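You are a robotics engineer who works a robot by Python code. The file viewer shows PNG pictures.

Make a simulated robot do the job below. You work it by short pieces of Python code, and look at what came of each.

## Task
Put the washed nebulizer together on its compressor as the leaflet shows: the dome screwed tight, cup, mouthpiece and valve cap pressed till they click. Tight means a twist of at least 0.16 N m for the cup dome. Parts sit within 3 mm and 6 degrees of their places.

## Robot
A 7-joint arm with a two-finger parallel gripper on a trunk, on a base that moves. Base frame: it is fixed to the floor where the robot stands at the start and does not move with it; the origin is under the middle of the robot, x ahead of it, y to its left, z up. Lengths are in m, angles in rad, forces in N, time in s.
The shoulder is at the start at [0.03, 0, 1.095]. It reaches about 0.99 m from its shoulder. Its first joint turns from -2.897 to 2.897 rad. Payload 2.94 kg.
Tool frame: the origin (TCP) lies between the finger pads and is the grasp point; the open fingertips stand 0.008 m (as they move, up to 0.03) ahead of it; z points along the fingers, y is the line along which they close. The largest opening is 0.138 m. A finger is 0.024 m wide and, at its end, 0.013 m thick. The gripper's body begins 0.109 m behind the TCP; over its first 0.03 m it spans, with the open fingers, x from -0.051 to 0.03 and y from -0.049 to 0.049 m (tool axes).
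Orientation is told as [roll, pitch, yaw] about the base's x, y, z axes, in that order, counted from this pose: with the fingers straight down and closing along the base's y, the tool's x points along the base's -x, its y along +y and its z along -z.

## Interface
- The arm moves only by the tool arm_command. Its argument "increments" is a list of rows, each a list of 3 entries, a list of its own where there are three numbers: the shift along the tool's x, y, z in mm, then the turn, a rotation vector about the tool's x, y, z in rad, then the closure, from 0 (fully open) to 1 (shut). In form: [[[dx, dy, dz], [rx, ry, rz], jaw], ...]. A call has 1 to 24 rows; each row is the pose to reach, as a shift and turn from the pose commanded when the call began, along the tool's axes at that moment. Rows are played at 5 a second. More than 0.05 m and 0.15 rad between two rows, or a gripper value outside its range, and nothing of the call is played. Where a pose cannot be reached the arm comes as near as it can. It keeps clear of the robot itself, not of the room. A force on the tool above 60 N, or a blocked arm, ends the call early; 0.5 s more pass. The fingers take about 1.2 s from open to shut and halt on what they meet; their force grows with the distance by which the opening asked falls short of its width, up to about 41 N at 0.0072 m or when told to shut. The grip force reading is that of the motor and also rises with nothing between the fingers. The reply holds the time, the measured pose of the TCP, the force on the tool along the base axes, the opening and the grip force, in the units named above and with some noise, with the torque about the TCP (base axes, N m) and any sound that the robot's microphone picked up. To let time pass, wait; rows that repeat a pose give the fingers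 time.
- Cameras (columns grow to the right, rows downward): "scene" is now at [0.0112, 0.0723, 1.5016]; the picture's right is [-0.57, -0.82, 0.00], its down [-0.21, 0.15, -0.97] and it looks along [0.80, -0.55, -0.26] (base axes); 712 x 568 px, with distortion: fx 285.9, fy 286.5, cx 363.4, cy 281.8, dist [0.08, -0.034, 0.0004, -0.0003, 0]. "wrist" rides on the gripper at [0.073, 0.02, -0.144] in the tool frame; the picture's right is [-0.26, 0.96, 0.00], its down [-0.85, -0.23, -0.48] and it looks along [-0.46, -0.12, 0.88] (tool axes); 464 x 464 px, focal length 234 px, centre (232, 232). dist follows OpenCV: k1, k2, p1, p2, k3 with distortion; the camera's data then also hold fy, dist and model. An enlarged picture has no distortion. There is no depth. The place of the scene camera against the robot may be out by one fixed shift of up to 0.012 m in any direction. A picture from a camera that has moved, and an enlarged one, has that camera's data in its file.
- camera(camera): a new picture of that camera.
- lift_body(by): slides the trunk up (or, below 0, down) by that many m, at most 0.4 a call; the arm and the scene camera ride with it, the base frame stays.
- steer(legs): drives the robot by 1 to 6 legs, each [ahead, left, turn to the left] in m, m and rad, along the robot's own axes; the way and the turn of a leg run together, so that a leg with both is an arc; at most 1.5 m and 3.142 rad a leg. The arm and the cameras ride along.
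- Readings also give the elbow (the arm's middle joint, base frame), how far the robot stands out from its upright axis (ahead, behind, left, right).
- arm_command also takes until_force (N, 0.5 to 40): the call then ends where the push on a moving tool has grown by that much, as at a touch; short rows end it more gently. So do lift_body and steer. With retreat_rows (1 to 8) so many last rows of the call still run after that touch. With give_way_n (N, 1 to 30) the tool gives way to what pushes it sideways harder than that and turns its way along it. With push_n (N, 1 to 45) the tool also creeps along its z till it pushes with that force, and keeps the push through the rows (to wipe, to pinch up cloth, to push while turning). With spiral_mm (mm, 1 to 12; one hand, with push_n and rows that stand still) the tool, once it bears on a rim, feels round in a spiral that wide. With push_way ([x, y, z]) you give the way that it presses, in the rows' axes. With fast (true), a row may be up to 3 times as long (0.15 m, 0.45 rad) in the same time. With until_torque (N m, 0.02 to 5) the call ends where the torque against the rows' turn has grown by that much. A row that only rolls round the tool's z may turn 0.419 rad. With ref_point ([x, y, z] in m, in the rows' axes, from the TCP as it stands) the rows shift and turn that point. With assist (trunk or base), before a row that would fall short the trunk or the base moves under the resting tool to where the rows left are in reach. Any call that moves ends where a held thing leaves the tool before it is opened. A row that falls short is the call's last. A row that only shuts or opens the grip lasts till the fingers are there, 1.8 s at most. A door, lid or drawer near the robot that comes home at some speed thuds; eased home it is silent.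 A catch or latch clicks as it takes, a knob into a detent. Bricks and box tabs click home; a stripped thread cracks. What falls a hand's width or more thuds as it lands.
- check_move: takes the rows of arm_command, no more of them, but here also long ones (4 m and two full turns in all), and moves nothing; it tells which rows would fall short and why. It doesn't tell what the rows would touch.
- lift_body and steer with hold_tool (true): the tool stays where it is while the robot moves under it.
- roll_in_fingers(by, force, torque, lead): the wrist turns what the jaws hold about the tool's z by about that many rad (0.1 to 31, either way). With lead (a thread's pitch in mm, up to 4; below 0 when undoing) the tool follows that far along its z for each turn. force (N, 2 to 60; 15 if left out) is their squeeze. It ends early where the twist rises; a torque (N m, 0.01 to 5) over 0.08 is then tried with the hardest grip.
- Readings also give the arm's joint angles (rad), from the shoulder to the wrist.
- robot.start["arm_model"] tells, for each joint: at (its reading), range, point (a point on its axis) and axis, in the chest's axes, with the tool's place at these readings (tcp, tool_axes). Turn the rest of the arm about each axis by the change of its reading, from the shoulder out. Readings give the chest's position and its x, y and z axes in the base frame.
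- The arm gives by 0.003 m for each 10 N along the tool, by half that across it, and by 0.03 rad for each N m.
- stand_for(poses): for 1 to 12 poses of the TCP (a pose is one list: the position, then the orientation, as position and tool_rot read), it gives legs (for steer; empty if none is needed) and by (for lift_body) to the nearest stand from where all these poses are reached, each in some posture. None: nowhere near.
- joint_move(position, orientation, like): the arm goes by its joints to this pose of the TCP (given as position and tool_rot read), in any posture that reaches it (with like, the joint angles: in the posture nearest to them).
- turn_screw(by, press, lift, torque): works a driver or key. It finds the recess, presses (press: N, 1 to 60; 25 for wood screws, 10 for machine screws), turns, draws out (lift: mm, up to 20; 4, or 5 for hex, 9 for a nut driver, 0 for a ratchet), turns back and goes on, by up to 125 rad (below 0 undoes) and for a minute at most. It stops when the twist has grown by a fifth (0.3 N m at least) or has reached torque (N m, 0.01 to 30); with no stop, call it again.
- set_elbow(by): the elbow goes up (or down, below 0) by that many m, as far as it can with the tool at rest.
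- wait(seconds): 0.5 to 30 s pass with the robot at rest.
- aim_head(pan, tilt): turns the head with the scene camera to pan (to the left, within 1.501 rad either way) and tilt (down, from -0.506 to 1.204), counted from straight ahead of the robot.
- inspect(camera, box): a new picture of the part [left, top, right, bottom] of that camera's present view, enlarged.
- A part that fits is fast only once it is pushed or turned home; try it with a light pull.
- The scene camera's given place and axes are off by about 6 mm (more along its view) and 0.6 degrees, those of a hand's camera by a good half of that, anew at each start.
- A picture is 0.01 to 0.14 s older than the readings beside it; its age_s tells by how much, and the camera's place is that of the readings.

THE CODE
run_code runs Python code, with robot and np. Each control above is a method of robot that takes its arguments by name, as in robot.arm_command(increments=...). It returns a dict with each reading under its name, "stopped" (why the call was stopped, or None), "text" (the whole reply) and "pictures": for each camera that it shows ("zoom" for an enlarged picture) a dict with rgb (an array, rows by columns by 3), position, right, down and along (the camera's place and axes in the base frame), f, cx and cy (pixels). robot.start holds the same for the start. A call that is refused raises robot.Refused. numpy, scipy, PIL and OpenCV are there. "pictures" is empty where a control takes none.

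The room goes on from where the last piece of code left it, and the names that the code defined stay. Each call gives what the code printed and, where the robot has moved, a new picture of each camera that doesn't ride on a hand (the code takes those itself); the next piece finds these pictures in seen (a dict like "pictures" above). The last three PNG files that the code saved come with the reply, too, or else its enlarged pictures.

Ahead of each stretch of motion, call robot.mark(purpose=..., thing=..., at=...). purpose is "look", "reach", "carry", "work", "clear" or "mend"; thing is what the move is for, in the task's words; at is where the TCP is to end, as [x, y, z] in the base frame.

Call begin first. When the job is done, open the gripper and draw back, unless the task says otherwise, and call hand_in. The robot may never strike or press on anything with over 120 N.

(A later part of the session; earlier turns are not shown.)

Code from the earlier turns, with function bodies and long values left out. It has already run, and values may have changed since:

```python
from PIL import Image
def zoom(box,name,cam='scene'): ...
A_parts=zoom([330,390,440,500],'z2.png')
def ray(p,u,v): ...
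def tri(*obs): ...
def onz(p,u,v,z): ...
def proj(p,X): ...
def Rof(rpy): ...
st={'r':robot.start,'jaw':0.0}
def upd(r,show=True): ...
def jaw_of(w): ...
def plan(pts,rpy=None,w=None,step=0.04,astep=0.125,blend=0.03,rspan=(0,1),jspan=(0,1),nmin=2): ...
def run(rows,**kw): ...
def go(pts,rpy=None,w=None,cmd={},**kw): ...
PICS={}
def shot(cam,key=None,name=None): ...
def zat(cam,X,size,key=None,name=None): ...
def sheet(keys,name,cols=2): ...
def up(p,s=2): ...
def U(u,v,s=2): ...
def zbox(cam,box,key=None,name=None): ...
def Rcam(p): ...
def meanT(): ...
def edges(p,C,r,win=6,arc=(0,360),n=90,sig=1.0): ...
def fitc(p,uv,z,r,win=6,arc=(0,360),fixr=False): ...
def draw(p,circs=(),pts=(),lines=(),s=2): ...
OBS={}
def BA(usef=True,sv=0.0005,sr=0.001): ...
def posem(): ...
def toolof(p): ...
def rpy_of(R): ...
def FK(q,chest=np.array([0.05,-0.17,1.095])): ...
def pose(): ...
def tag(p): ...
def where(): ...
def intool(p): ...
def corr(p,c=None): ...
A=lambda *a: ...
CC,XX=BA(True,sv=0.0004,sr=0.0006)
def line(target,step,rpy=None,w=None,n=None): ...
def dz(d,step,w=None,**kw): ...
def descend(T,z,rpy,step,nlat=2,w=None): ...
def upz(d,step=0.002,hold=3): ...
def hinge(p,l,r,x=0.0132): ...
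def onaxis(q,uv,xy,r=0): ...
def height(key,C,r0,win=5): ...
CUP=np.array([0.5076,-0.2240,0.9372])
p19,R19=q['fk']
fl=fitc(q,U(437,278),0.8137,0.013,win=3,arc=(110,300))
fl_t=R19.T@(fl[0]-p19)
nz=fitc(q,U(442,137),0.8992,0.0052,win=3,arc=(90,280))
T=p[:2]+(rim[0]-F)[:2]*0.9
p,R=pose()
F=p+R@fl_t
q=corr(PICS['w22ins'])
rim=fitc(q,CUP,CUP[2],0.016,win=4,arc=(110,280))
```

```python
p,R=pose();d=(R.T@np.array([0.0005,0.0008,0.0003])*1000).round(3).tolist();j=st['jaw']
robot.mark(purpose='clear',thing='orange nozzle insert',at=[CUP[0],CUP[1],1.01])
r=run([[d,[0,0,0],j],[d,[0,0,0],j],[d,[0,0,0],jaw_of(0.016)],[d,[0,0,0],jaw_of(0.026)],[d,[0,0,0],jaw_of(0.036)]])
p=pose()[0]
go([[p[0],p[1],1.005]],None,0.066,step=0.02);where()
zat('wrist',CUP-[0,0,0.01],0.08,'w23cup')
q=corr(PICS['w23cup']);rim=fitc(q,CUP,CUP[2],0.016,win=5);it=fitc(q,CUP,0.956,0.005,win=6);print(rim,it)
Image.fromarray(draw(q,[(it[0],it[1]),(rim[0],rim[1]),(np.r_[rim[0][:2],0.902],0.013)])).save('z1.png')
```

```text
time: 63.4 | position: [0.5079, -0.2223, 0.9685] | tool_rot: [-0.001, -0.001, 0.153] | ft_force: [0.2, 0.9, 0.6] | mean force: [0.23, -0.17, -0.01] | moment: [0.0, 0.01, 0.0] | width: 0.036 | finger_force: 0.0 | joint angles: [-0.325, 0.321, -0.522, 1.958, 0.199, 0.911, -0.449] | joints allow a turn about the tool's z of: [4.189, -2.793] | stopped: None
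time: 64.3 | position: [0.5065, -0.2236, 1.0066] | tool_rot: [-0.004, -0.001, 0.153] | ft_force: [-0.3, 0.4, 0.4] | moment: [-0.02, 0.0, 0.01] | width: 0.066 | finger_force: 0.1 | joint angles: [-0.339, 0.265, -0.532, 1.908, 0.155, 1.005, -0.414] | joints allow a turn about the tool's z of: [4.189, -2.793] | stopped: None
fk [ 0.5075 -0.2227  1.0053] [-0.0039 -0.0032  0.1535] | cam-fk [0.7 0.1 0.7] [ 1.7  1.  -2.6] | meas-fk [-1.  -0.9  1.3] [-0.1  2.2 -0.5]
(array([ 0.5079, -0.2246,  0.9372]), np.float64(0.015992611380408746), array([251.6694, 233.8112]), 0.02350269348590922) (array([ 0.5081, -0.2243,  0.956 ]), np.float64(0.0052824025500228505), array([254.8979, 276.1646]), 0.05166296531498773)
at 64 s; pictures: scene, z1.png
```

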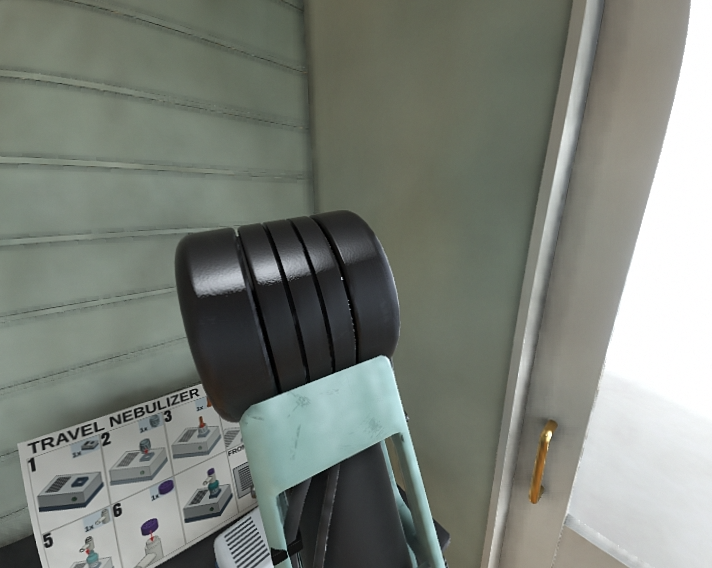

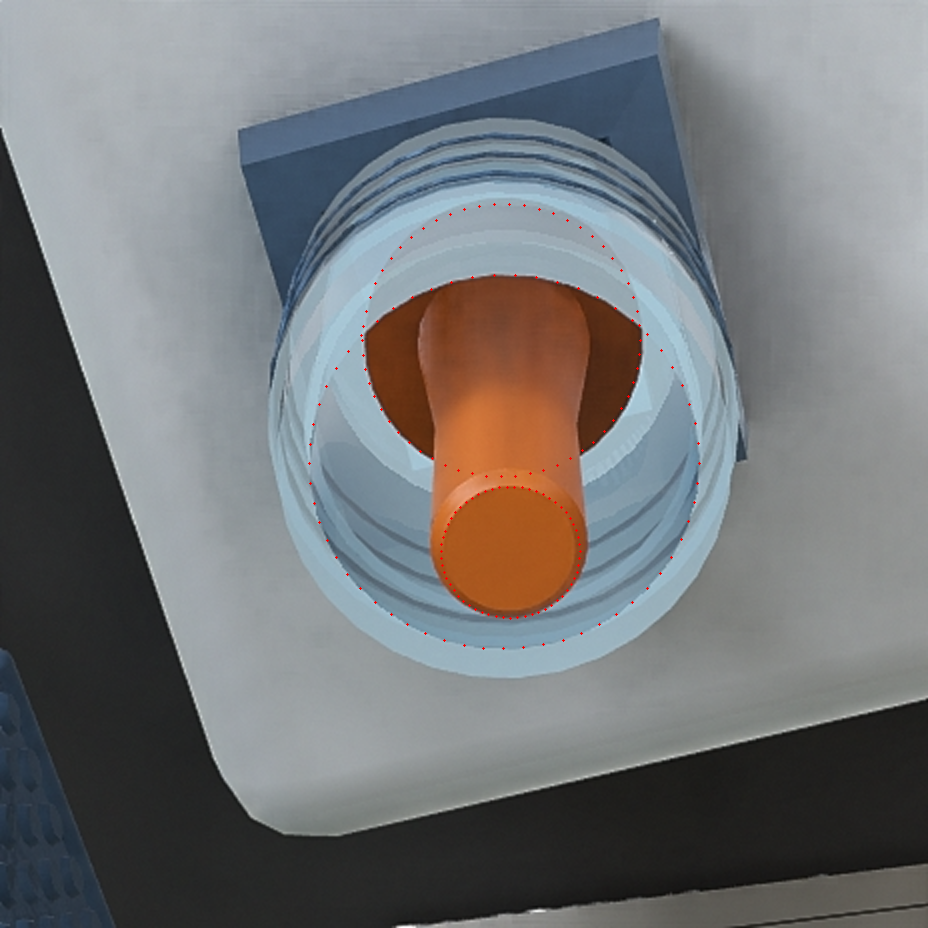

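```python
q=corr(PICS['w12dome']);o=fitc(q,XX['dome'],XX['dome'][2],0.0077,win=5);print(o,XX['dome'])
D=XX['dome'].copy()
prof=[(0.858,0.0105),(0.842,0.0105),(0.842,0.0145),(0.826,0.0235),(0.811,0.0235)]
cs=[(np.r_[D[:2],z],r) for z,r in prof]
def crop(im,p,X,h,s):
    u,v=(proj(p,np.array(X))[0]+.5)*s;u=int(u);v=int(v);return im[max(v-h,0):v+h,max(u-h,0):u+h]
qa=dict(A_parts);dd=np.array([403,225])-proj(qa,D)[0];qa['cx']+=dd[0];qa['cy']+=dd[1]
sheet([crop(draw(qa,cs,s=4),qa,D-[0,0,0.025],300,4),crop(draw(corr(PICS['w1parts']),cs,s=5),corr(PICS['w1parts']),D-[0,0,0.025],300,5)],'z1.png')
Image.fromarray(draw(q,[(np.r_[o[0][:2],z],r) for z,r in prof])).save('z2.png')
```

```text
(array([ 0.5392, -0.4034,  0.858 ]), np.float64(0.007986822644059028), array([244.4274, 202.3071]), 0.01577906044417099) [ 0.539  -0.4028  0.858 ]
at 64 s; pictures: z1.png, z2.png
```

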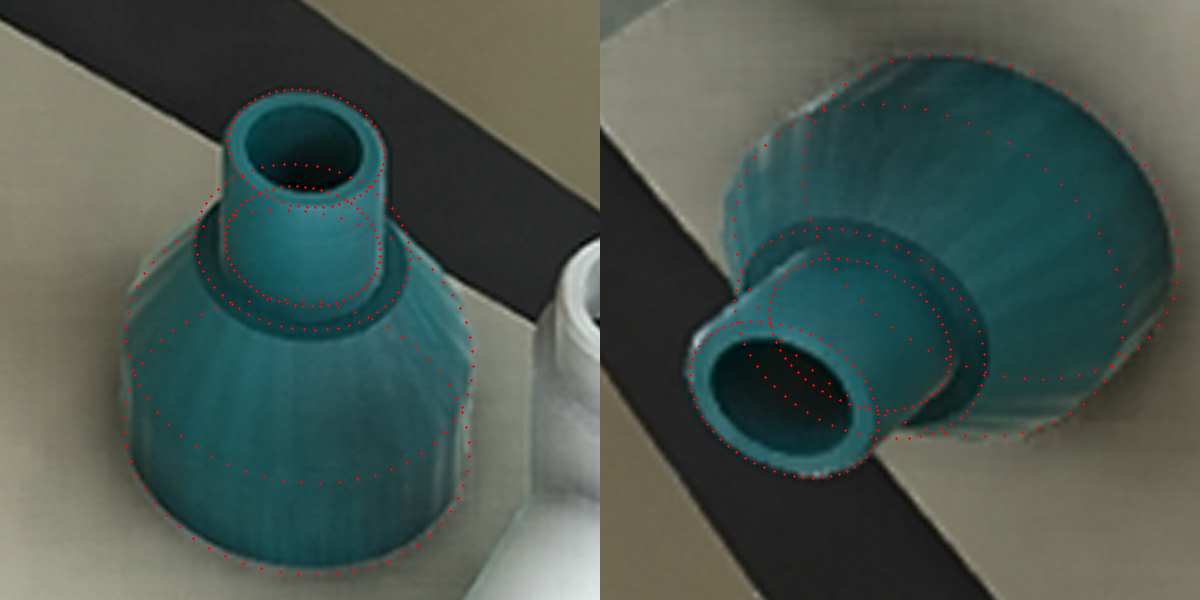

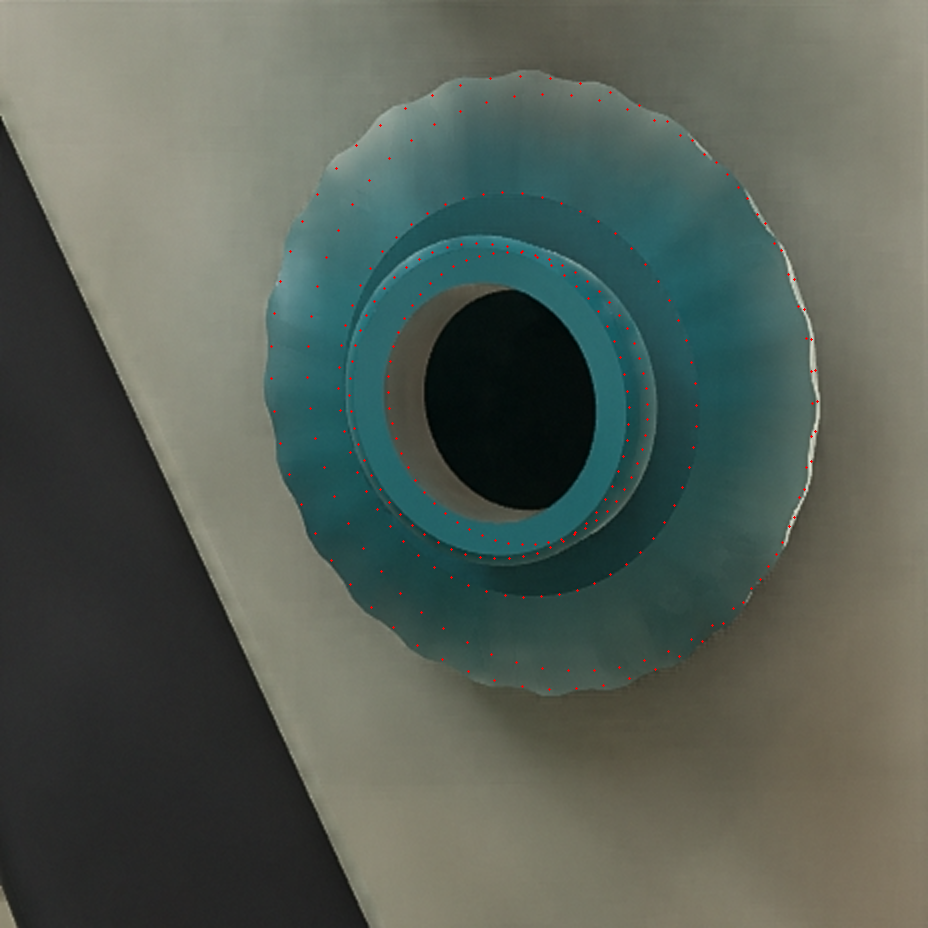

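```python
D=np.array([0.5391,-0.4031,0.858])
robot.mark(purpose='reach',thing='dome',at=[D[0],D[1],0.839])
go([[D[0],D[1],0.99],[D[0],D[1],0.8395]],[-0.002,-0.001,0.3],None,blend=0.07,step=0.028,rspan=(0.1,0.7))
where()
zbox('wrist',[160,150,330,320],'w24dome')
q=corr(PICS['w24dome']);o=fitc(q,D,D[2],0.008,win=4);print(o)
Image.fromarray(draw(q,[(np.r_[o[0][:2],z],r) for z,r in prof]+[(o[0],o[1])])).save('z1.png')
```

```text
time: 67.8 | position: [0.5378, -0.4025, 0.8383] | tool_rot: [0.001, 0.002, 0.302] | ft_force: [0.3, 0.4, 0.1] | moment: [-0.02, -0.02, -0.04] | width: 0.066 | finger_force: 0.0 | joint angles: [0.162, 0.738, -0.417, 1.726, 0.405, 0.764, -1.08] | joints allow a turn about the tool's z of: [4.538, -2.967] | stopped: None
fk [ 0.5376 -0.4029  0.8377] [0.     0.0001 0.3012] | cam-fk [ 1.8 -0.9  0.7] [-2.5 -1.5 -0.8] | meas-fk [0.2 0.4 0.6] [1.  1.9 0.8]
(array([ 0.539 , -0.4033,  0.858 ]), np.float64(0.007922070611987485), array([213.7869, 248.7604]), 0.026228498531875172)
at 68 s; pictures: scene, z1.png
```

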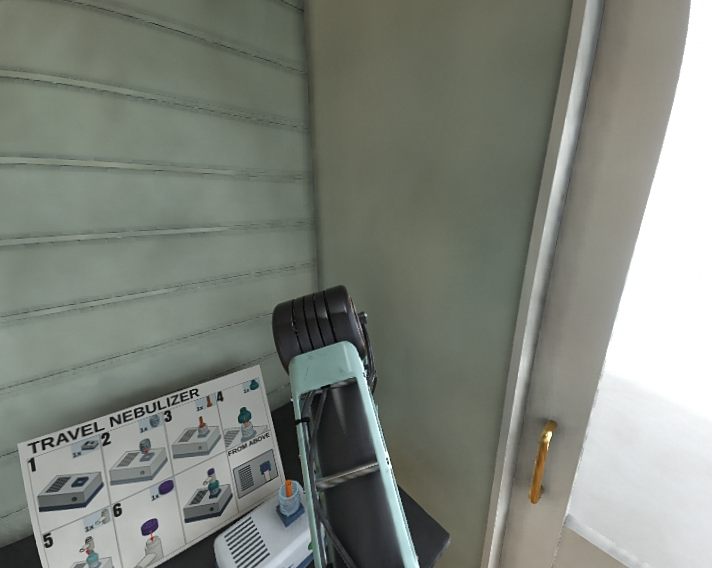

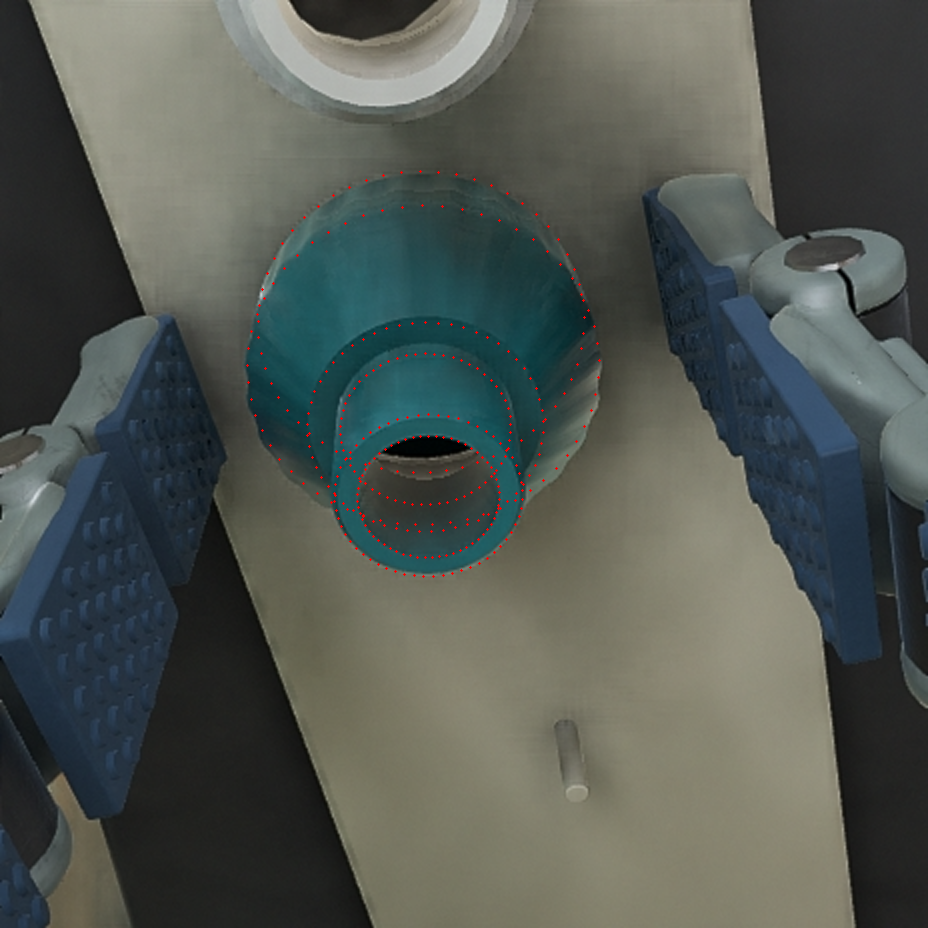

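```python
p=pose()[0]
go([[p[0]+0.0009,p[1]-0.0003,p[2]+0.0007]],None,0.040,nmin=5);where()
zbox('wrist',[160,150,330,320],'w25dome')
q=corr(PICS['w25dome']);o=fitc(q,D,D[2],0.008,win=4);print(o)
p,R=pose();dometop_t=R.T@(o[0]-p);print(dometop_t)
Image.fromarray(draw(q,[(np.r_[o[0][:2],z],r) for z,r in prof]+[(o[0],o[1])])).save('z1.png')
shot('scene');zat('scene',CUP-[0,0,0.02],0.12,'s25','z2.png')
rows=plan([[p[0],p[1],1.025],[CUP[0],CUP[1]-0.004,1.025],[CUP[0],CUP[1],1.015]],[0,0,2.35],None,blend=0.07,step=0.035,astep=0.145,rspan=(0.15,1))
a=np.array([r_[1] for r_ in rows]);print(len(rows),np.linalg.norm(np.diff(a,axis=0),axis=1).max(),robot.check_move(increments=rows)['text'])
```

```text
time: 69.8 | position: [0.5372, -0.4043, 0.8395] | tool_rot: [-0.001, 0.002, 0.302] | ft_force: [0.0, 0.2, -0.3] | moment: [-0.01, -0.01, -0.03] | width: 0.0459 | finger_force: 24.3 | joint angles: [0.162, 0.737, -0.417, 1.724, 0.405, 0.768, -1.08] | joints allow a turn about the tool's z of: [4.538, -2.967] | stopped: None
fk [ 0.538  -0.4025  0.8386] [ 0.0017 -0.0003  0.3017] | cam-fk [ 0.5 -0.9  1.4] [-2.9  1.3 -0.4] | meas-fk [-0.8 -1.8  0.9] [-2.7  2.3  0.3]
(array([ 0.5388, -0.4025,  0.858 ]), np.float64(0.00792281257395618), array([216.1897, 244.0708]), 0.02764316039523696)
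[-0.0008 -0.0001 -0.0194]
22 0.1448400800883513 every row is in reach
at 70 s; pictures: scene, z1.png, z2.png
```

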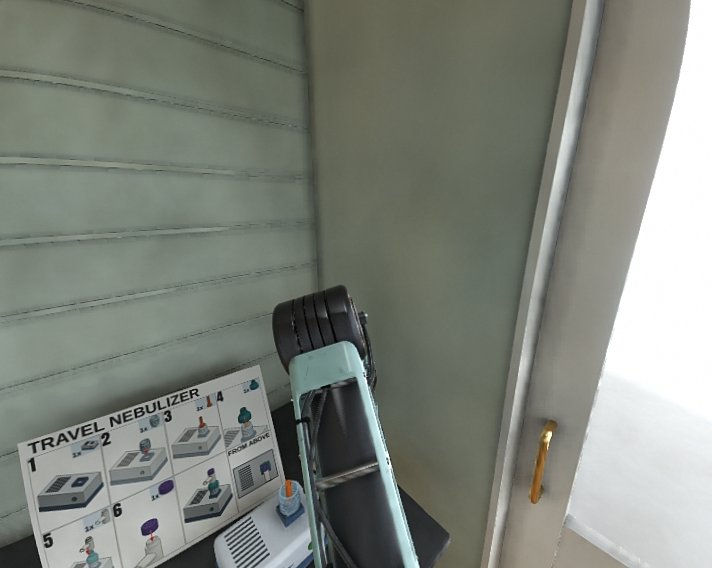

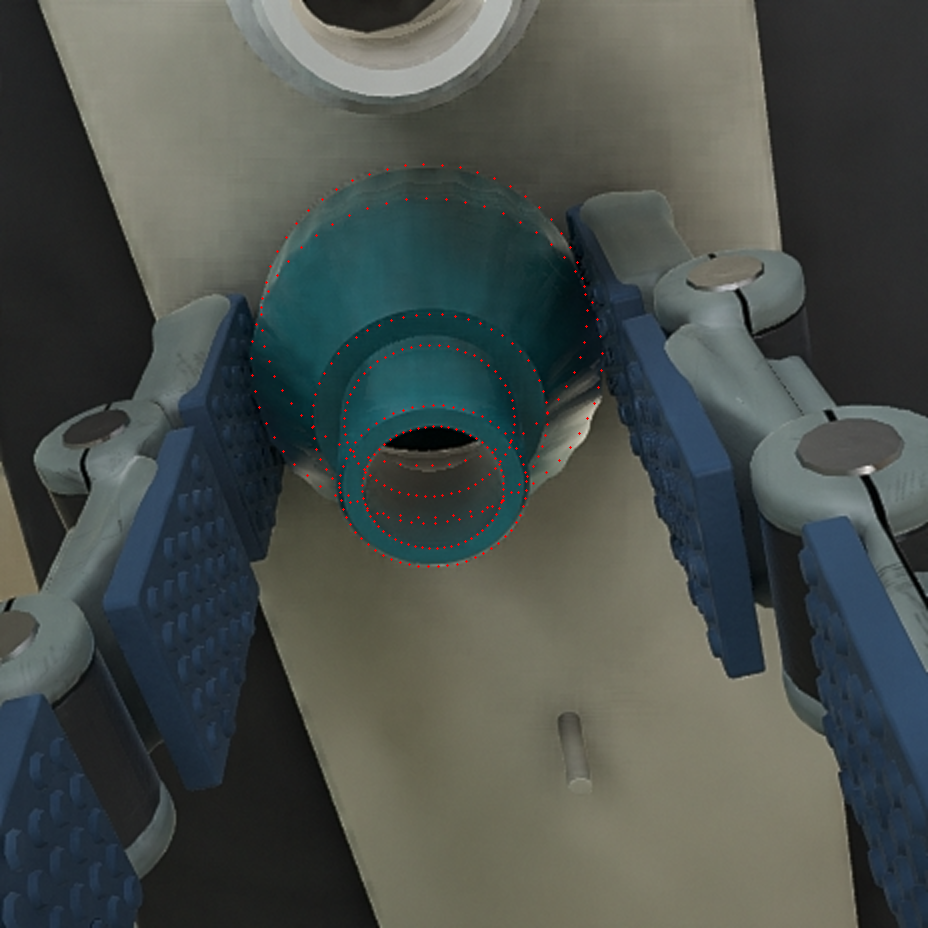

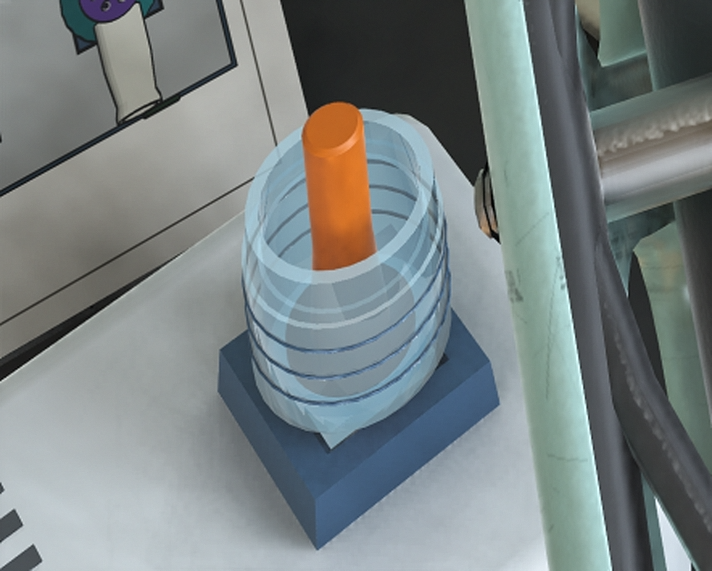

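```python
robot.mark(purpose='carry',thing='dome',at=[CUP[0],CUP[1],1.015])
run(rows);where()
zbox('wrist',[160,130,330,300],'w26dome','z1.png')
zat('wrist',CUP-[0,0,0.02],0.08,'w26cup');Image.fromarray(draw(corr(PICS['w26cup']),[(CUP,0.016)],pts=[XX[k] for k in('s1','s2','s1b','s2b')])).save('z2.png')
PICS['w26']=st['wrist'];Image.fromarray(st['wrist']['rgb']).save('w.png')
```

```text
time: 74.7 | position: [0.5087, -0.2241, 1.0151] | tool_rot: [0.003, -0.001, 2.346] | ft_force: [-0.3, 0.8, 0.9] | moment: [0.0, 0.02, 0.0] | width: 0.0459 | finger_force: 24.7 | joint angles: [0.087, 0.229, -0.042, 1.883, 0.01, 1.03, -2.478] | joints allow a turn about the tool's z of: [6.283, -0.524] | stopped: None
fk [ 0.5092 -0.2237  1.0153] [0.001  0.0005 2.345 ] | cam-fk [-1.  -1.3  1.5] [-1.3 -0.6  0.1] | meas-fk [-0.5 -0.4 -0.2] [ 2.  -1.5  1. ]
at 75 s; pictures: scene, z1.png, z2.png, w.png
```

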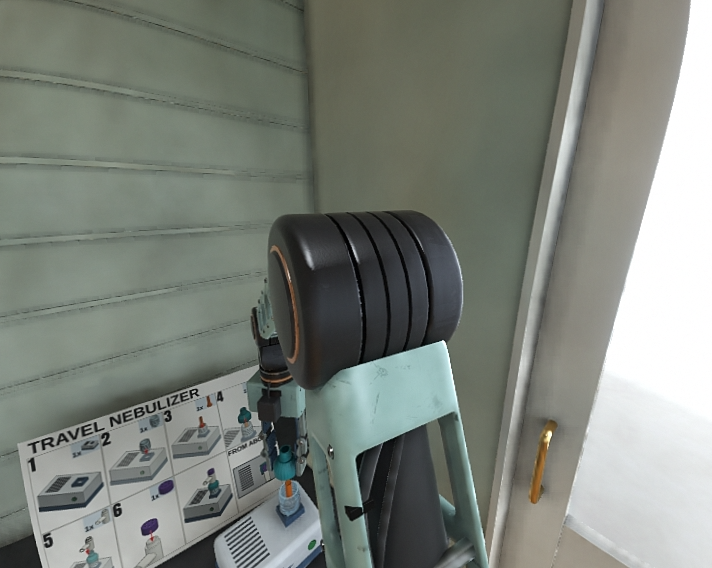

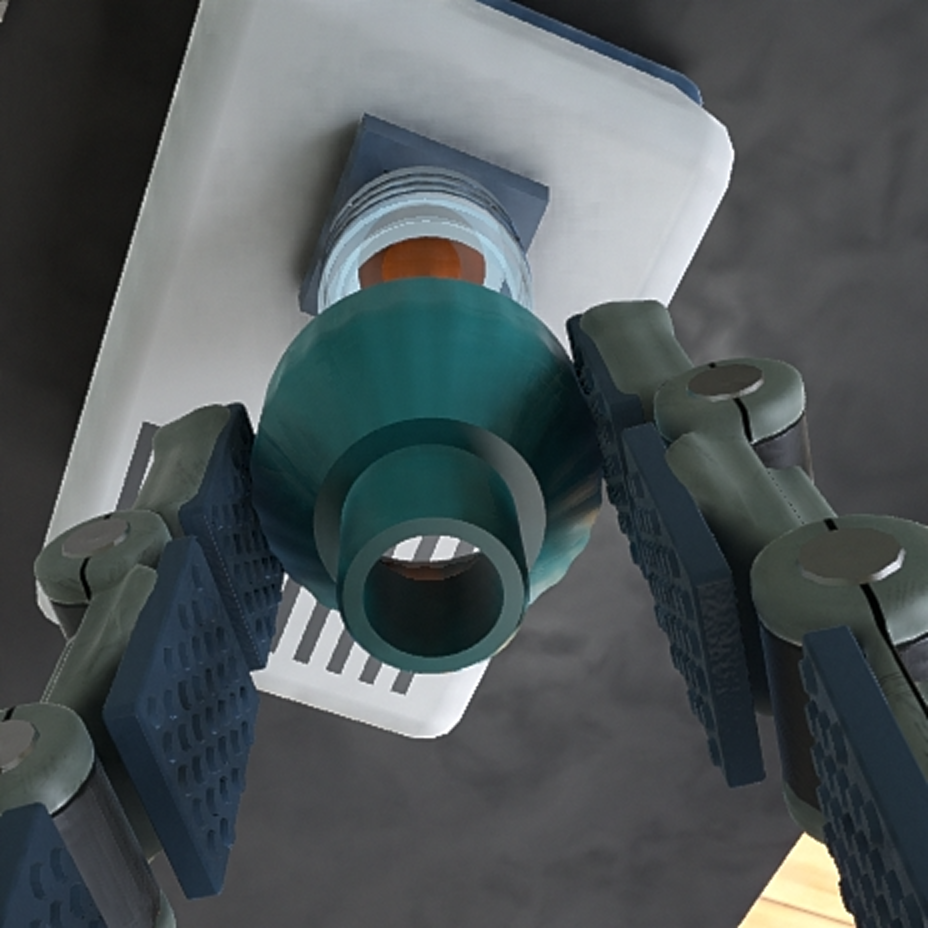

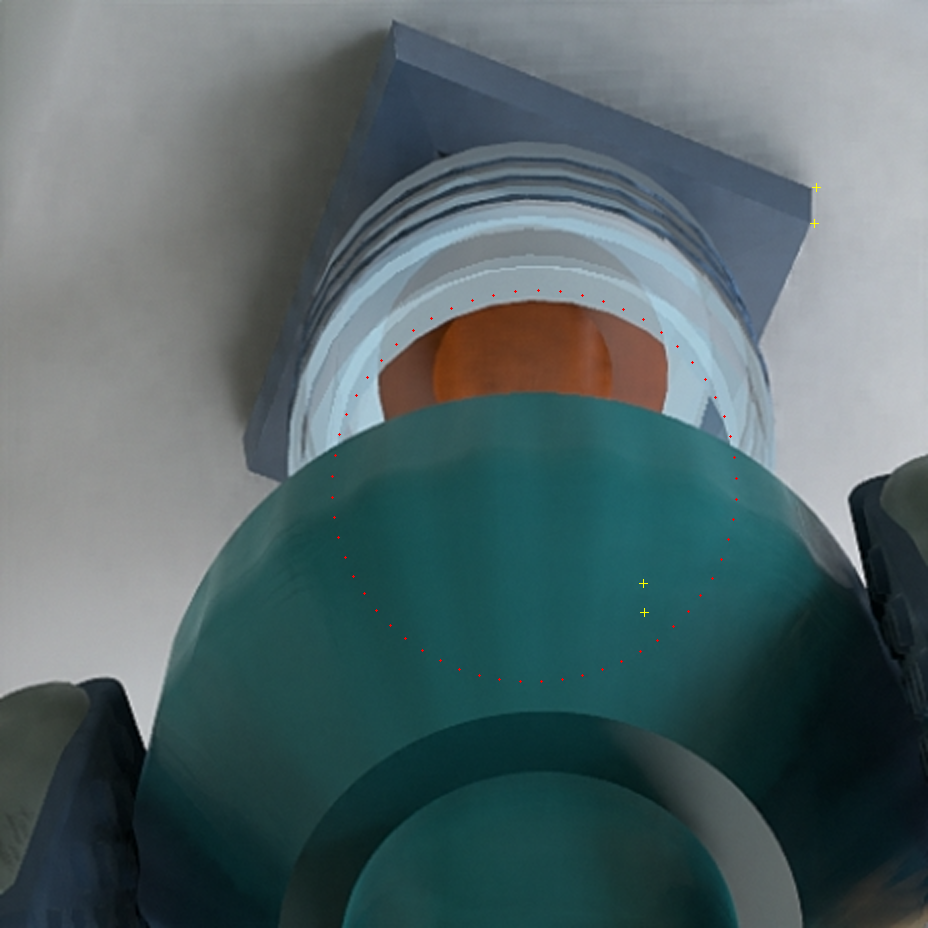

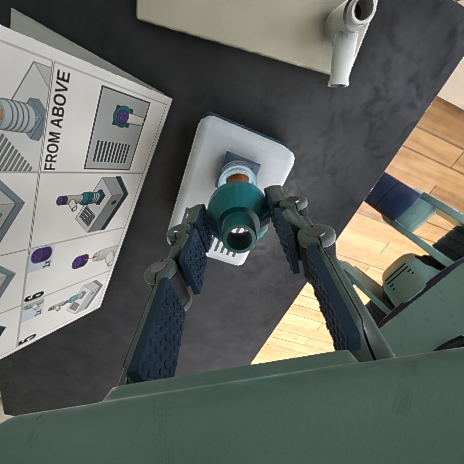

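```python
OBS['s1'].append(('w26cup',A(811,223)));OBS['s1b'].append(('w26cup',A(812,187)))
OBS['s4']=[('w2sock',A(256,738)),('w26cup',A(395,58))];OBS['s4b']=[('w2sock',A(213,714)),('w26cup',A(392,20))]
OBS['s3']=[('w2sock',A(711,622)),('w26cup',A(249,470))]
for n,uv in [('s1',(241,166)),('s2',(659,54)),('s1b',(238,130)),('s2b',(658,17))]: OBS[n].append(('w23cup',A(*uv)))
for n,uv in [('s1',(233,190)),('s2',(665,73)),('s1b',(229,150)),('s2b',(664,33))]: OBS[n].append(('w13cup',A(*uv)))
OBS['dome']+=[('w12dome',np.array([244.4274,202.3071])),('w24dome',np.array([213.7869,248.7604]))]
OBS['ins']+=[('w12insz',np.array([253.9055,255.4504]))]
CCold=CC.copy();CC,XX=BA(True,sv=0.0004,sr=0.0006)
CUP=np.mean([height(k,CUP,0.016,5) for k in('w16cup','w17cup','w23cup')],0);print('CUP',CUP)
p,R=pose();q=corr(PICS['w26cup']);rim=fitc(q,CUP,CUP[2],0.016,win=6,arc=(250,350),fixr=True);print(rim)
print('sock',(onz(q,*U(811,223),XX['s1'][2])+onz(q,*U(249,470),XX['s1'][2]))/2)
zt=XX['dome'][2]+p[2]-PICS['w25dome']['fk'][0][2]
top=fitc(corr(PICS['w26dome']),p+R@dometop_t,zt,0.008,win=4);print(top);dometop_t=R.T@(top[0]-p);print(dometop_t)
bot=fitc(q,top[0],zt-0.047,0.023,win=5,arc=(255,345));print(bot)
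shot('scene');zat('scene',CUP+[0,0,0.02],0.16,'s26','z2.png')
```

```text
cost 33.921578093096635 230 c [-3.4508  2.7548  1.5264 -4.3549 -0.8905 -1.6241] sd [0.2493 1.4677 2.6354 1.0593 1.0916 1.1926]
f [ 11.584   34.4503  22.2455 -11.1208  13.0318  47.32   -13.611 ]
cup [ 0.6695 -0.3694  0.8677]
ins [ 0.6114 -0.3747  0.868 ]
dome [ 0.539  -0.4029  0.8582]
mouth [ 0.4803 -0.4097  0.8753]
g1 [ 0.4588 -0.1684  0.8818]
g2 [ 0.4514 -0.1191  0.883 ]
g3 [ 0.535  -0.1071  0.8838]
g4 [ 0.5431 -0.1564  0.8824]
noz [ 0.6695 -0.3693  0.8535]
flange [ 0.6113 -0.3746  0.8139]
s1 [ 0.4904 -0.2467  0.8949]
s2 [ 0.4846 -0.2072  0.8944]
s1b [ 0.4895 -0.2478  0.883 ]
s2b [ 0.4834 -0.2064  0.8828]
i1 [ 0.4955 -0.2398  0.8945]
i2 [ 0.4914 -0.2123  0.8945]
hole [ 0.5072 -0.2241  0.8829]
s4 [ 0.5299 -0.2408  0.8943]
s4b [ 0.531  -0.2417  0.8828]
s3 [ 0.524  -0.2014  0.8944]
{'W0': [0.0, -0.1, 0.0, 0.1, 0.0, 0.1], 'w1': [0.2, 0.1, -0.1, -0.2, 0.0, -0.1], 'w12': [0.2, -0.4, 0.3, 0.1, 0.0, 0.2], 'w13': [-0.2, 0.4, 0.1, -0.2, -0.1, -0.0], 'w2': [0.2, 0.2, 0.1, -0.2, 0.2, -0.3], 'w23': [0.3, -0.2, -0.0, 0.1, 0.2, 0.0], 'w24': [0.3, 0.0, -0.0, -0.0, 0.1, -0.0], 'w26': [0.2, -0.1, -0.0, 0.1, 0.1, 0.1], 'w3': [-0.0, 0.1, -0.2, -0.0, 0.1, -0.2], 'w4': [-0.4, -0.1, -0.0, 0.1, -0.2, -0.0], 'w6': [-0.4, -0.1, -0.3, 0.1, -0.2, 0.1]}
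CUP [ 0.5077 -0.2243  0.9373]
(array([ 0.5066, -0.2246,  0.9373]), 0.016, array([273.5437, 246.1365]), 0.12129306484184171)
sock [ 0.5074 -0.2239  0.8949]
(array([ 0.5088, -0.2231,  1.0348]), np.float64(0.007898399088942888), array([216.203 , 298.4949]), 0.024567882324268847)
[-0.0007 -0.0001 -0.0196]
(array([ 0.5084, -0.2226,  0.9878]), np.float64(0.023546457480185662), array([264.3065, 376.8451]), 0.012050864373834222)
at 75 s; pictures: z2.png
```

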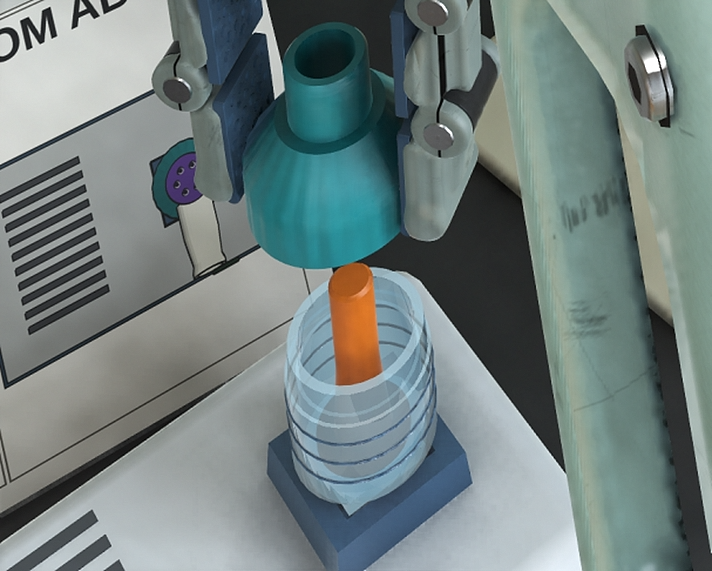

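```python
T=np.array([0.5077,-0.2248])
robot.mark(purpose='carry',thing='dome',at=[*T,0.958])
go([[*T,0.995],[*T,0.969]],None,None,step=0.012);where()
zat('wrist',CUP-[0,0,0.015],0.08,'w27cup')
q=corr(PICS['w27cup']);p,R=pose();B=p+R@(dometop_t+[0,0,0.047]);print(B)
Image.fromarray(draw(q,[(B,0.0233)],pts=[XX[k] for k in('s1','s4','s1b','s4b','s3')])).save('z1.png')
shot('scene');zat('scene',CUP+[0,0,0.0],0.13,'s27','z2.png')
```

```text
time: 76.2 | position: [0.5072, -0.2267, 0.9707] | tool_rot: [0.003, -0.001, 2.344] | ft_force: [-0.3, -0.4, -1.0] | moment: [-0.05, -0.03, 0.03] | width: 0.0459 | finger_force: 24.7 | joint angles: [0.096, 0.288, -0.038, 1.95, 0.012, 0.906, -2.485] | joints allow a turn about the tool's z of: [6.283, -0.524] | stopped: None
fk [ 0.507  -0.2257  0.9692] [ 0.0025 -0.0008  2.3452] | cam-fk [ 0.3 -1.3  0.4] [-2.5 -0.  -1.7] | meas-fk [ 0.2 -1.   1.5] [ 0.5 -0.2 -1.2]
[ 0.5065 -0.2252  0.9417]
at 76 s; pictures: scene, z1.png, z2.png
```

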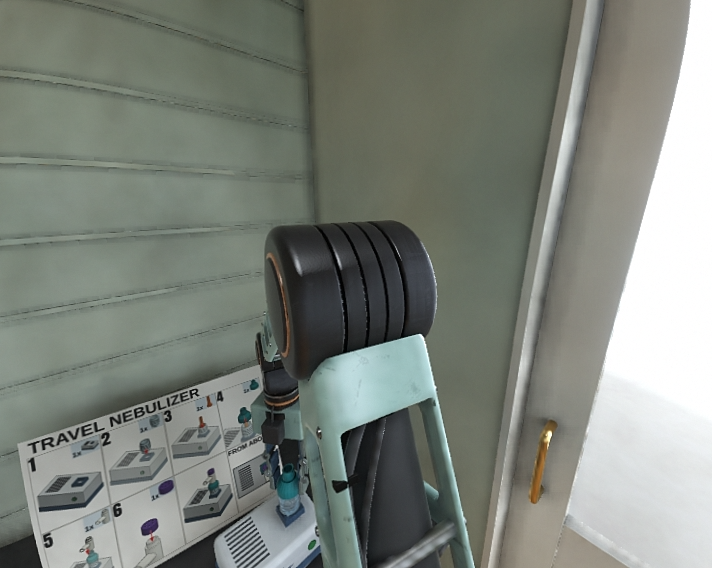

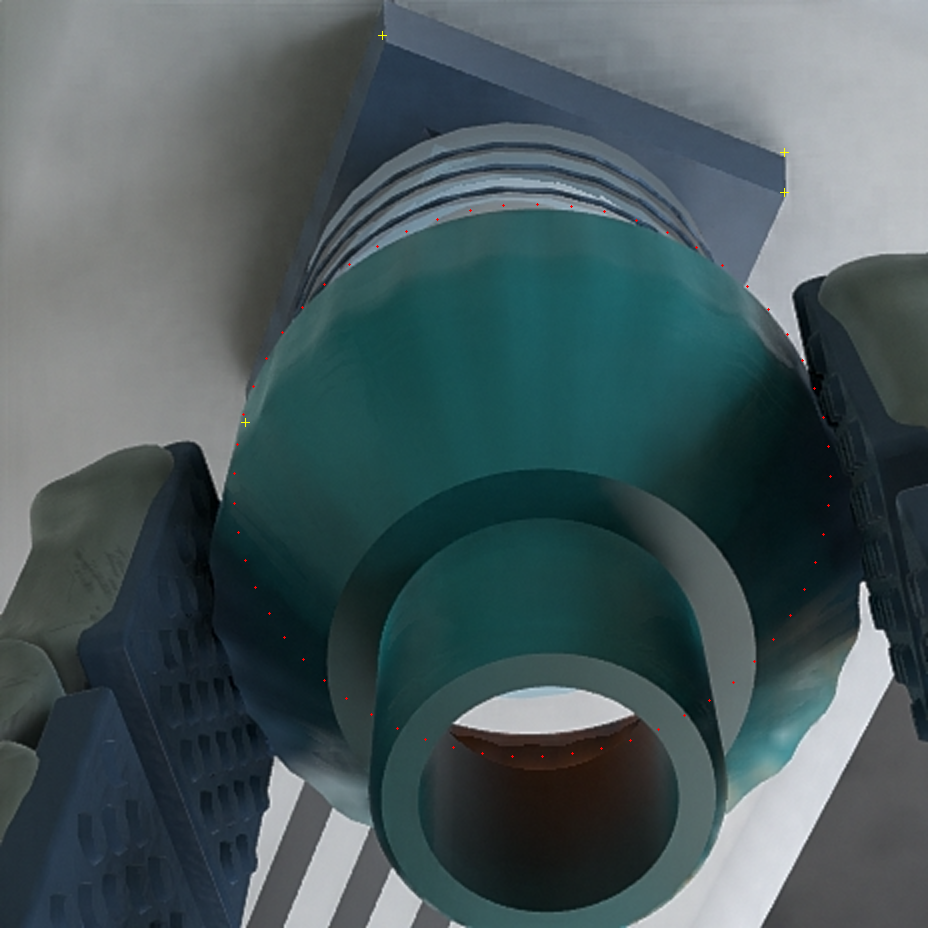

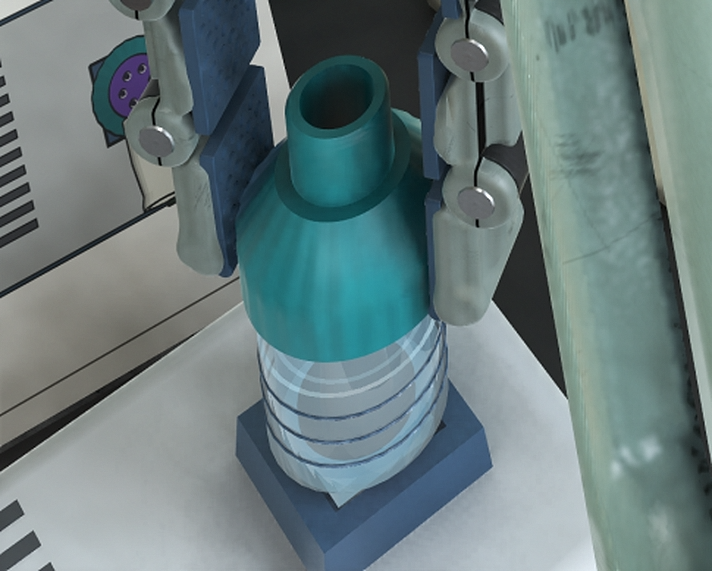

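```python
p=pose()[0];T=p[:2]+[0.0007,0.0009]
r=run(descend(T,0.950,None,0.0012,nlat=2),until_force=4);where()
def domecheck(key):
    zat('wrist',CUP-[0,0,0.015],0.09,key)
    q=corr(PICS[key]);p,R=pose();B=p+R@(dometop_t+[0,0,0.047]);print('bottom',B)
    Image.fromarray(draw(q,[(B,0.0233),(p+R@dometop_t,0.0079)],pts=[XX[k] for k in('s1','s2','s3','s4','s1b','s2b','s4b')])).save('z1.png')
    shot('scene');zat('scene',CUP+[0,0,0.0],0.13,'s'+key[1:],'z2.png')
domecheck('w28cup')
```

```text
time: 78.1 | position: [0.5079, -0.2255, 0.9613] | tool_rot: [0.003, -0.002, 2.344] | ft_force: [-1.6, 1.3, 0.9] | moment: [0.07, 0.01, -0.04] | width: 0.0459 | finger_force: 24.4 | joint angles: [0.096, 0.302, -0.037, 1.957, 0.014, 0.885, -2.484] | joints allow a turn about the tool's z of: [6.283, -0.524] | stopped in row 7: the force on the tool changed by as much as was asked; the commanded pose now lies on the row's line, as far along as the tool got | stopped: stopped in row 7: the force on the tool changed by as much as was asked; the commanded pose now lies on the row's line, as far along as the tool got
fk [ 0.5077 -0.2251  0.9611] [ 0.0016 -0.0016  2.3439] | cam-fk [-0.7 -0.9  1.8] [ 0.2  0.  -0.6] | meas-fk [ 0.2 -0.4  0.2] [ 1.4 -0.4  0.1]
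bottom [ 0.5072 -0.2245  0.9336]
at 78 s; pictures: scene, z1.png, z2.png
```

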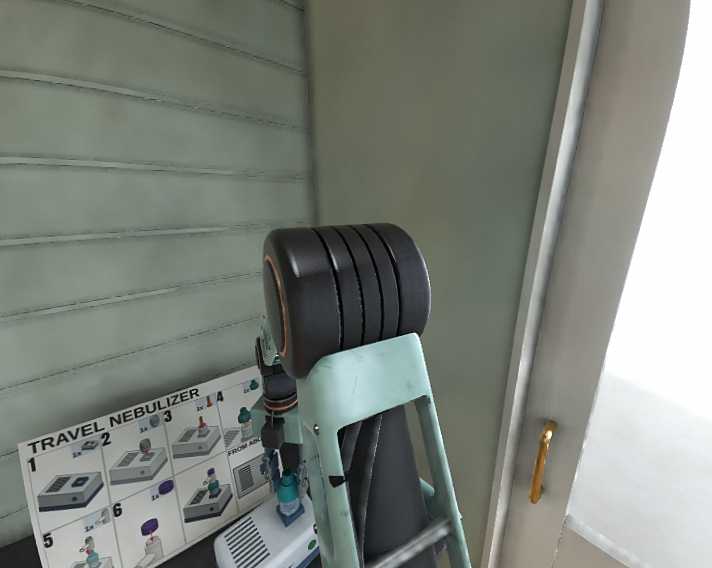

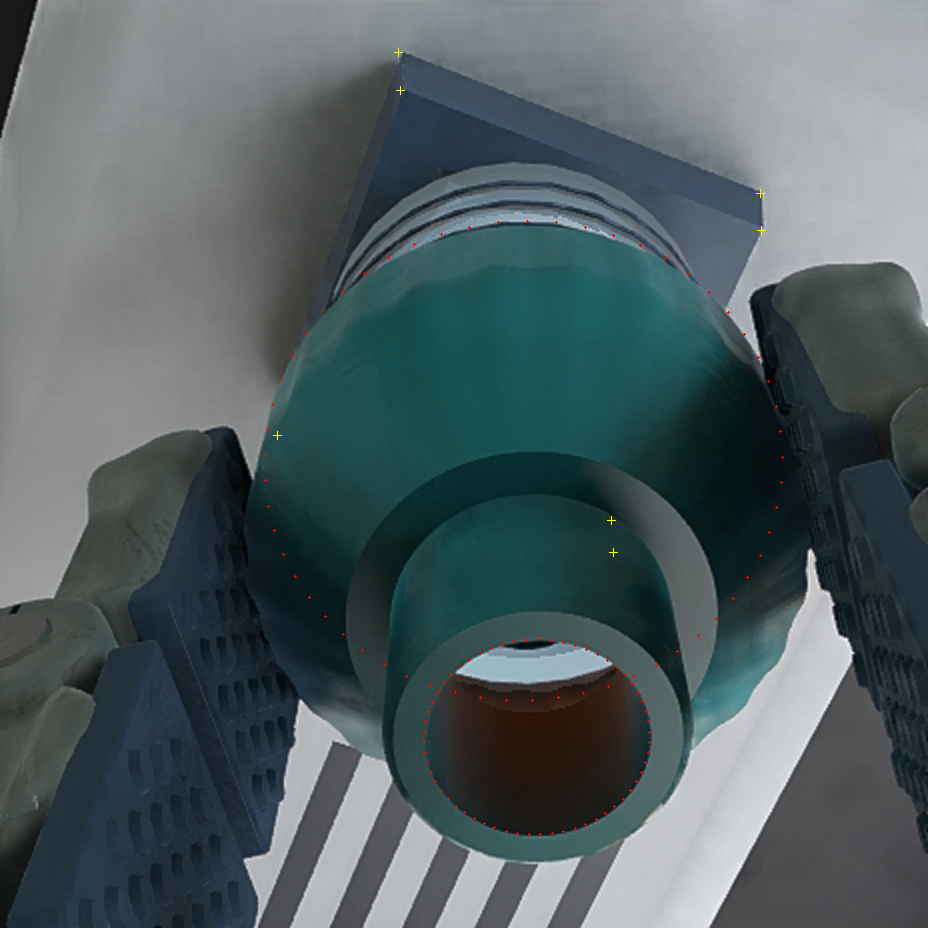

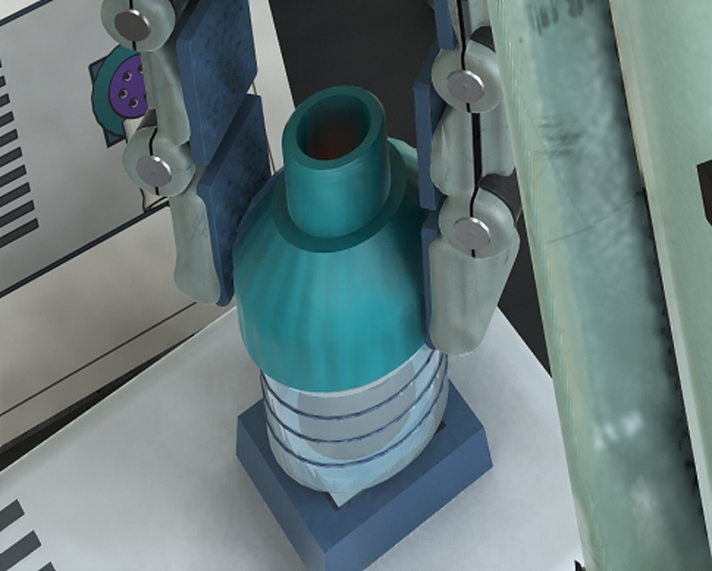

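```python
def turn(by,step,shift=(0,0),**kw):
    n=int(np.ceil(abs(by)/step));R=pose()[1];d=R.T@np.r_[shift,0]*1000
    rows=[[(d*min(1,k/3)).round(3).tolist(),[0,0,round(by*k/n,5)],st['jaw']] for k in range(1,n+1)]
    rows+=[rows[-1]]*kw.pop('hold',0)
    r=run(rows,ref_point=[-0.0006,-0.0001,0.02],**kw);where();return r
robot.mark(purpose='work',thing='dome',at=[CUP[0],CUP[1],0.956])
r=turn(1.5,0.15,push_n=5,until_torque=0.12)
domecheck('w29cup')
```

```text
time: 80.5 | position: [0.5062, -0.2264, 0.9605] | tool_rot: [0.003, -0.001, 0.85] | ft_force: [-2.0, 1.6, 4.9] | moment: [0.01, 0.04, 0.03] | width: 0.0459 | finger_force: 24.6 | joint angles: [-0.099, 0.312, -0.267, 1.958, 0.11, 0.888, -1.077] | joints allow a turn about the tool's z of: [4.887, -2.094] | stopped: None
fk [ 0.5074 -0.2247  0.9604] [ 0.0048 -0.0018  0.8516] | cam-fk [ 0.  -0.   0.6] [-1.6  0.4 -3.2] | meas-fk [-1.2 -1.7  0.1] [-1.8  0.8 -1.6]
bottom [ 0.5078 -0.2241  0.933 ]
at 81 s; pictures: scene, z1.png, z2.png
```

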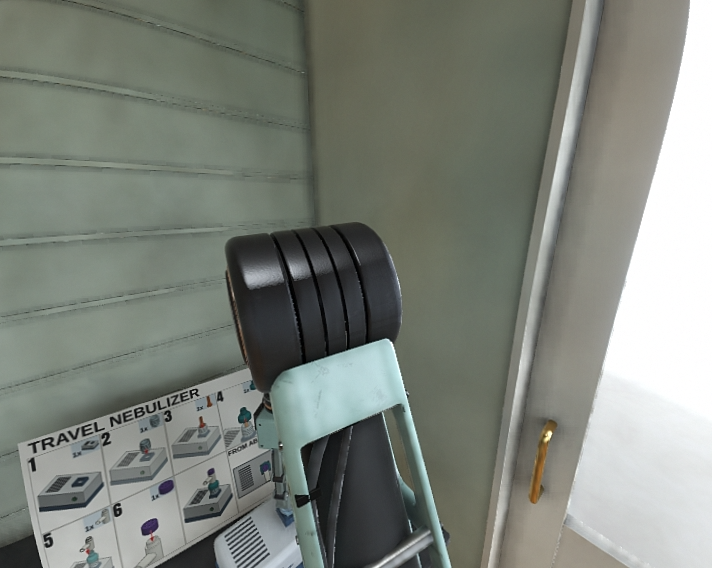

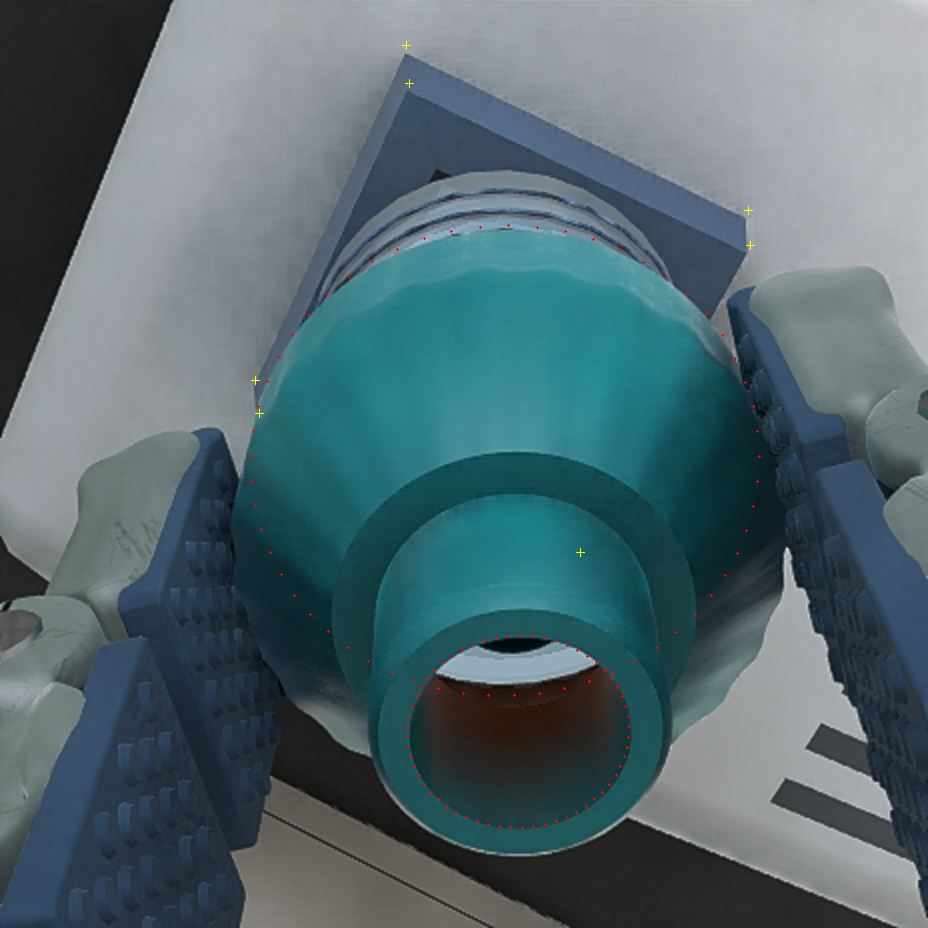

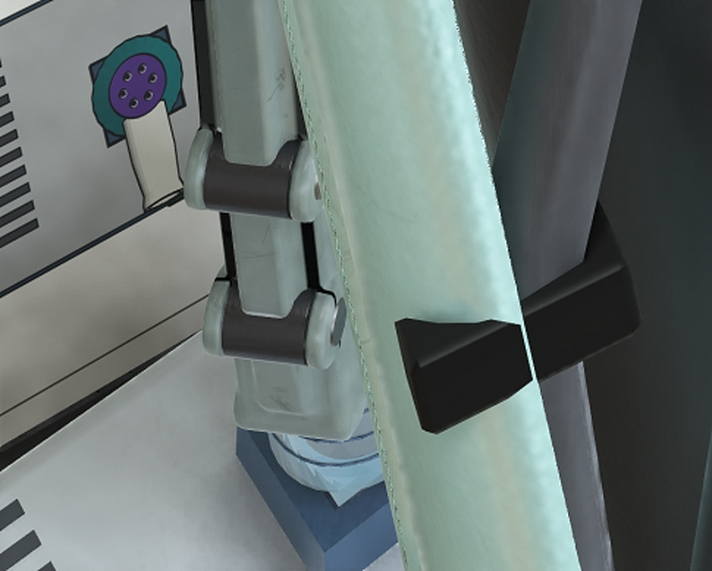

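```python
r=turn(1.8,0.15,shift=(-0.0003,0.00025),push_n=5,until_torque=0.12)
if not r['stopped'] and 'heard' not in r and np.linalg.norm(r['ft_force'][:2])<6:
    r=turn(1.8,0.12,shift=np.array(r['ft_force'][:2])*0.00013,push_n=5,until_torque=0.12)
domecheck('w30cup')
```

```text
time: 83.4 | position: [0.5057, -0.2238, 0.9594] | tool_rot: [0.0, 0.001, -0.951] | ft_force: [-1.4, 0.1, 3.7] | moment: [-0.02, 0.0, 0.01] | width: 0.0459 | finger_force: 24.0 | joint angles: [-0.361, 0.349, -0.574, 1.963, 0.241, 0.897, 0.614] | joints allow a turn about the tool's z of: [3.142, -4.712] | stopped: None
fk [ 0.5072 -0.2236  0.9592] [ 0.0001  0.001  -0.9512] | cam-fk [ 0.5  1.  -0. ] [ 0.9  0.  -1.7] | meas-fk [-1.5 -0.2  0.2] [-0.1  0.   0.2]
time: 87.0 | position: [0.5079, -0.2248, 0.9581] | tool_rot: [0.0, 0.001, -2.751] | ft_force: [0.2, 0.6, 3.9] | moment: [-0.01, -0.04, 0.02] | width: 0.0459 | finger_force: 23.9 | joint angles: [-0.644, 0.459, -0.942, 1.962, 0.459, 0.948, 2.225] | joints allow a turn about the tool's z of: [1.222, -5.76] | stopped: None
fk [ 0.5084 -0.2234  0.9582] [-0.0005  0.0019 -2.7504] | cam-fk [ 1.3 -2.2 -0.2] [ 0.5 -1.2 -1.7] | meas-fk [-0.5 -1.4 -0.1] [ 0.5 -0.9 -0.6]
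bottom [ 0.5078 -0.2236  0.9307]
at 87 s; pictures: scene, z1.png, z2.png
```

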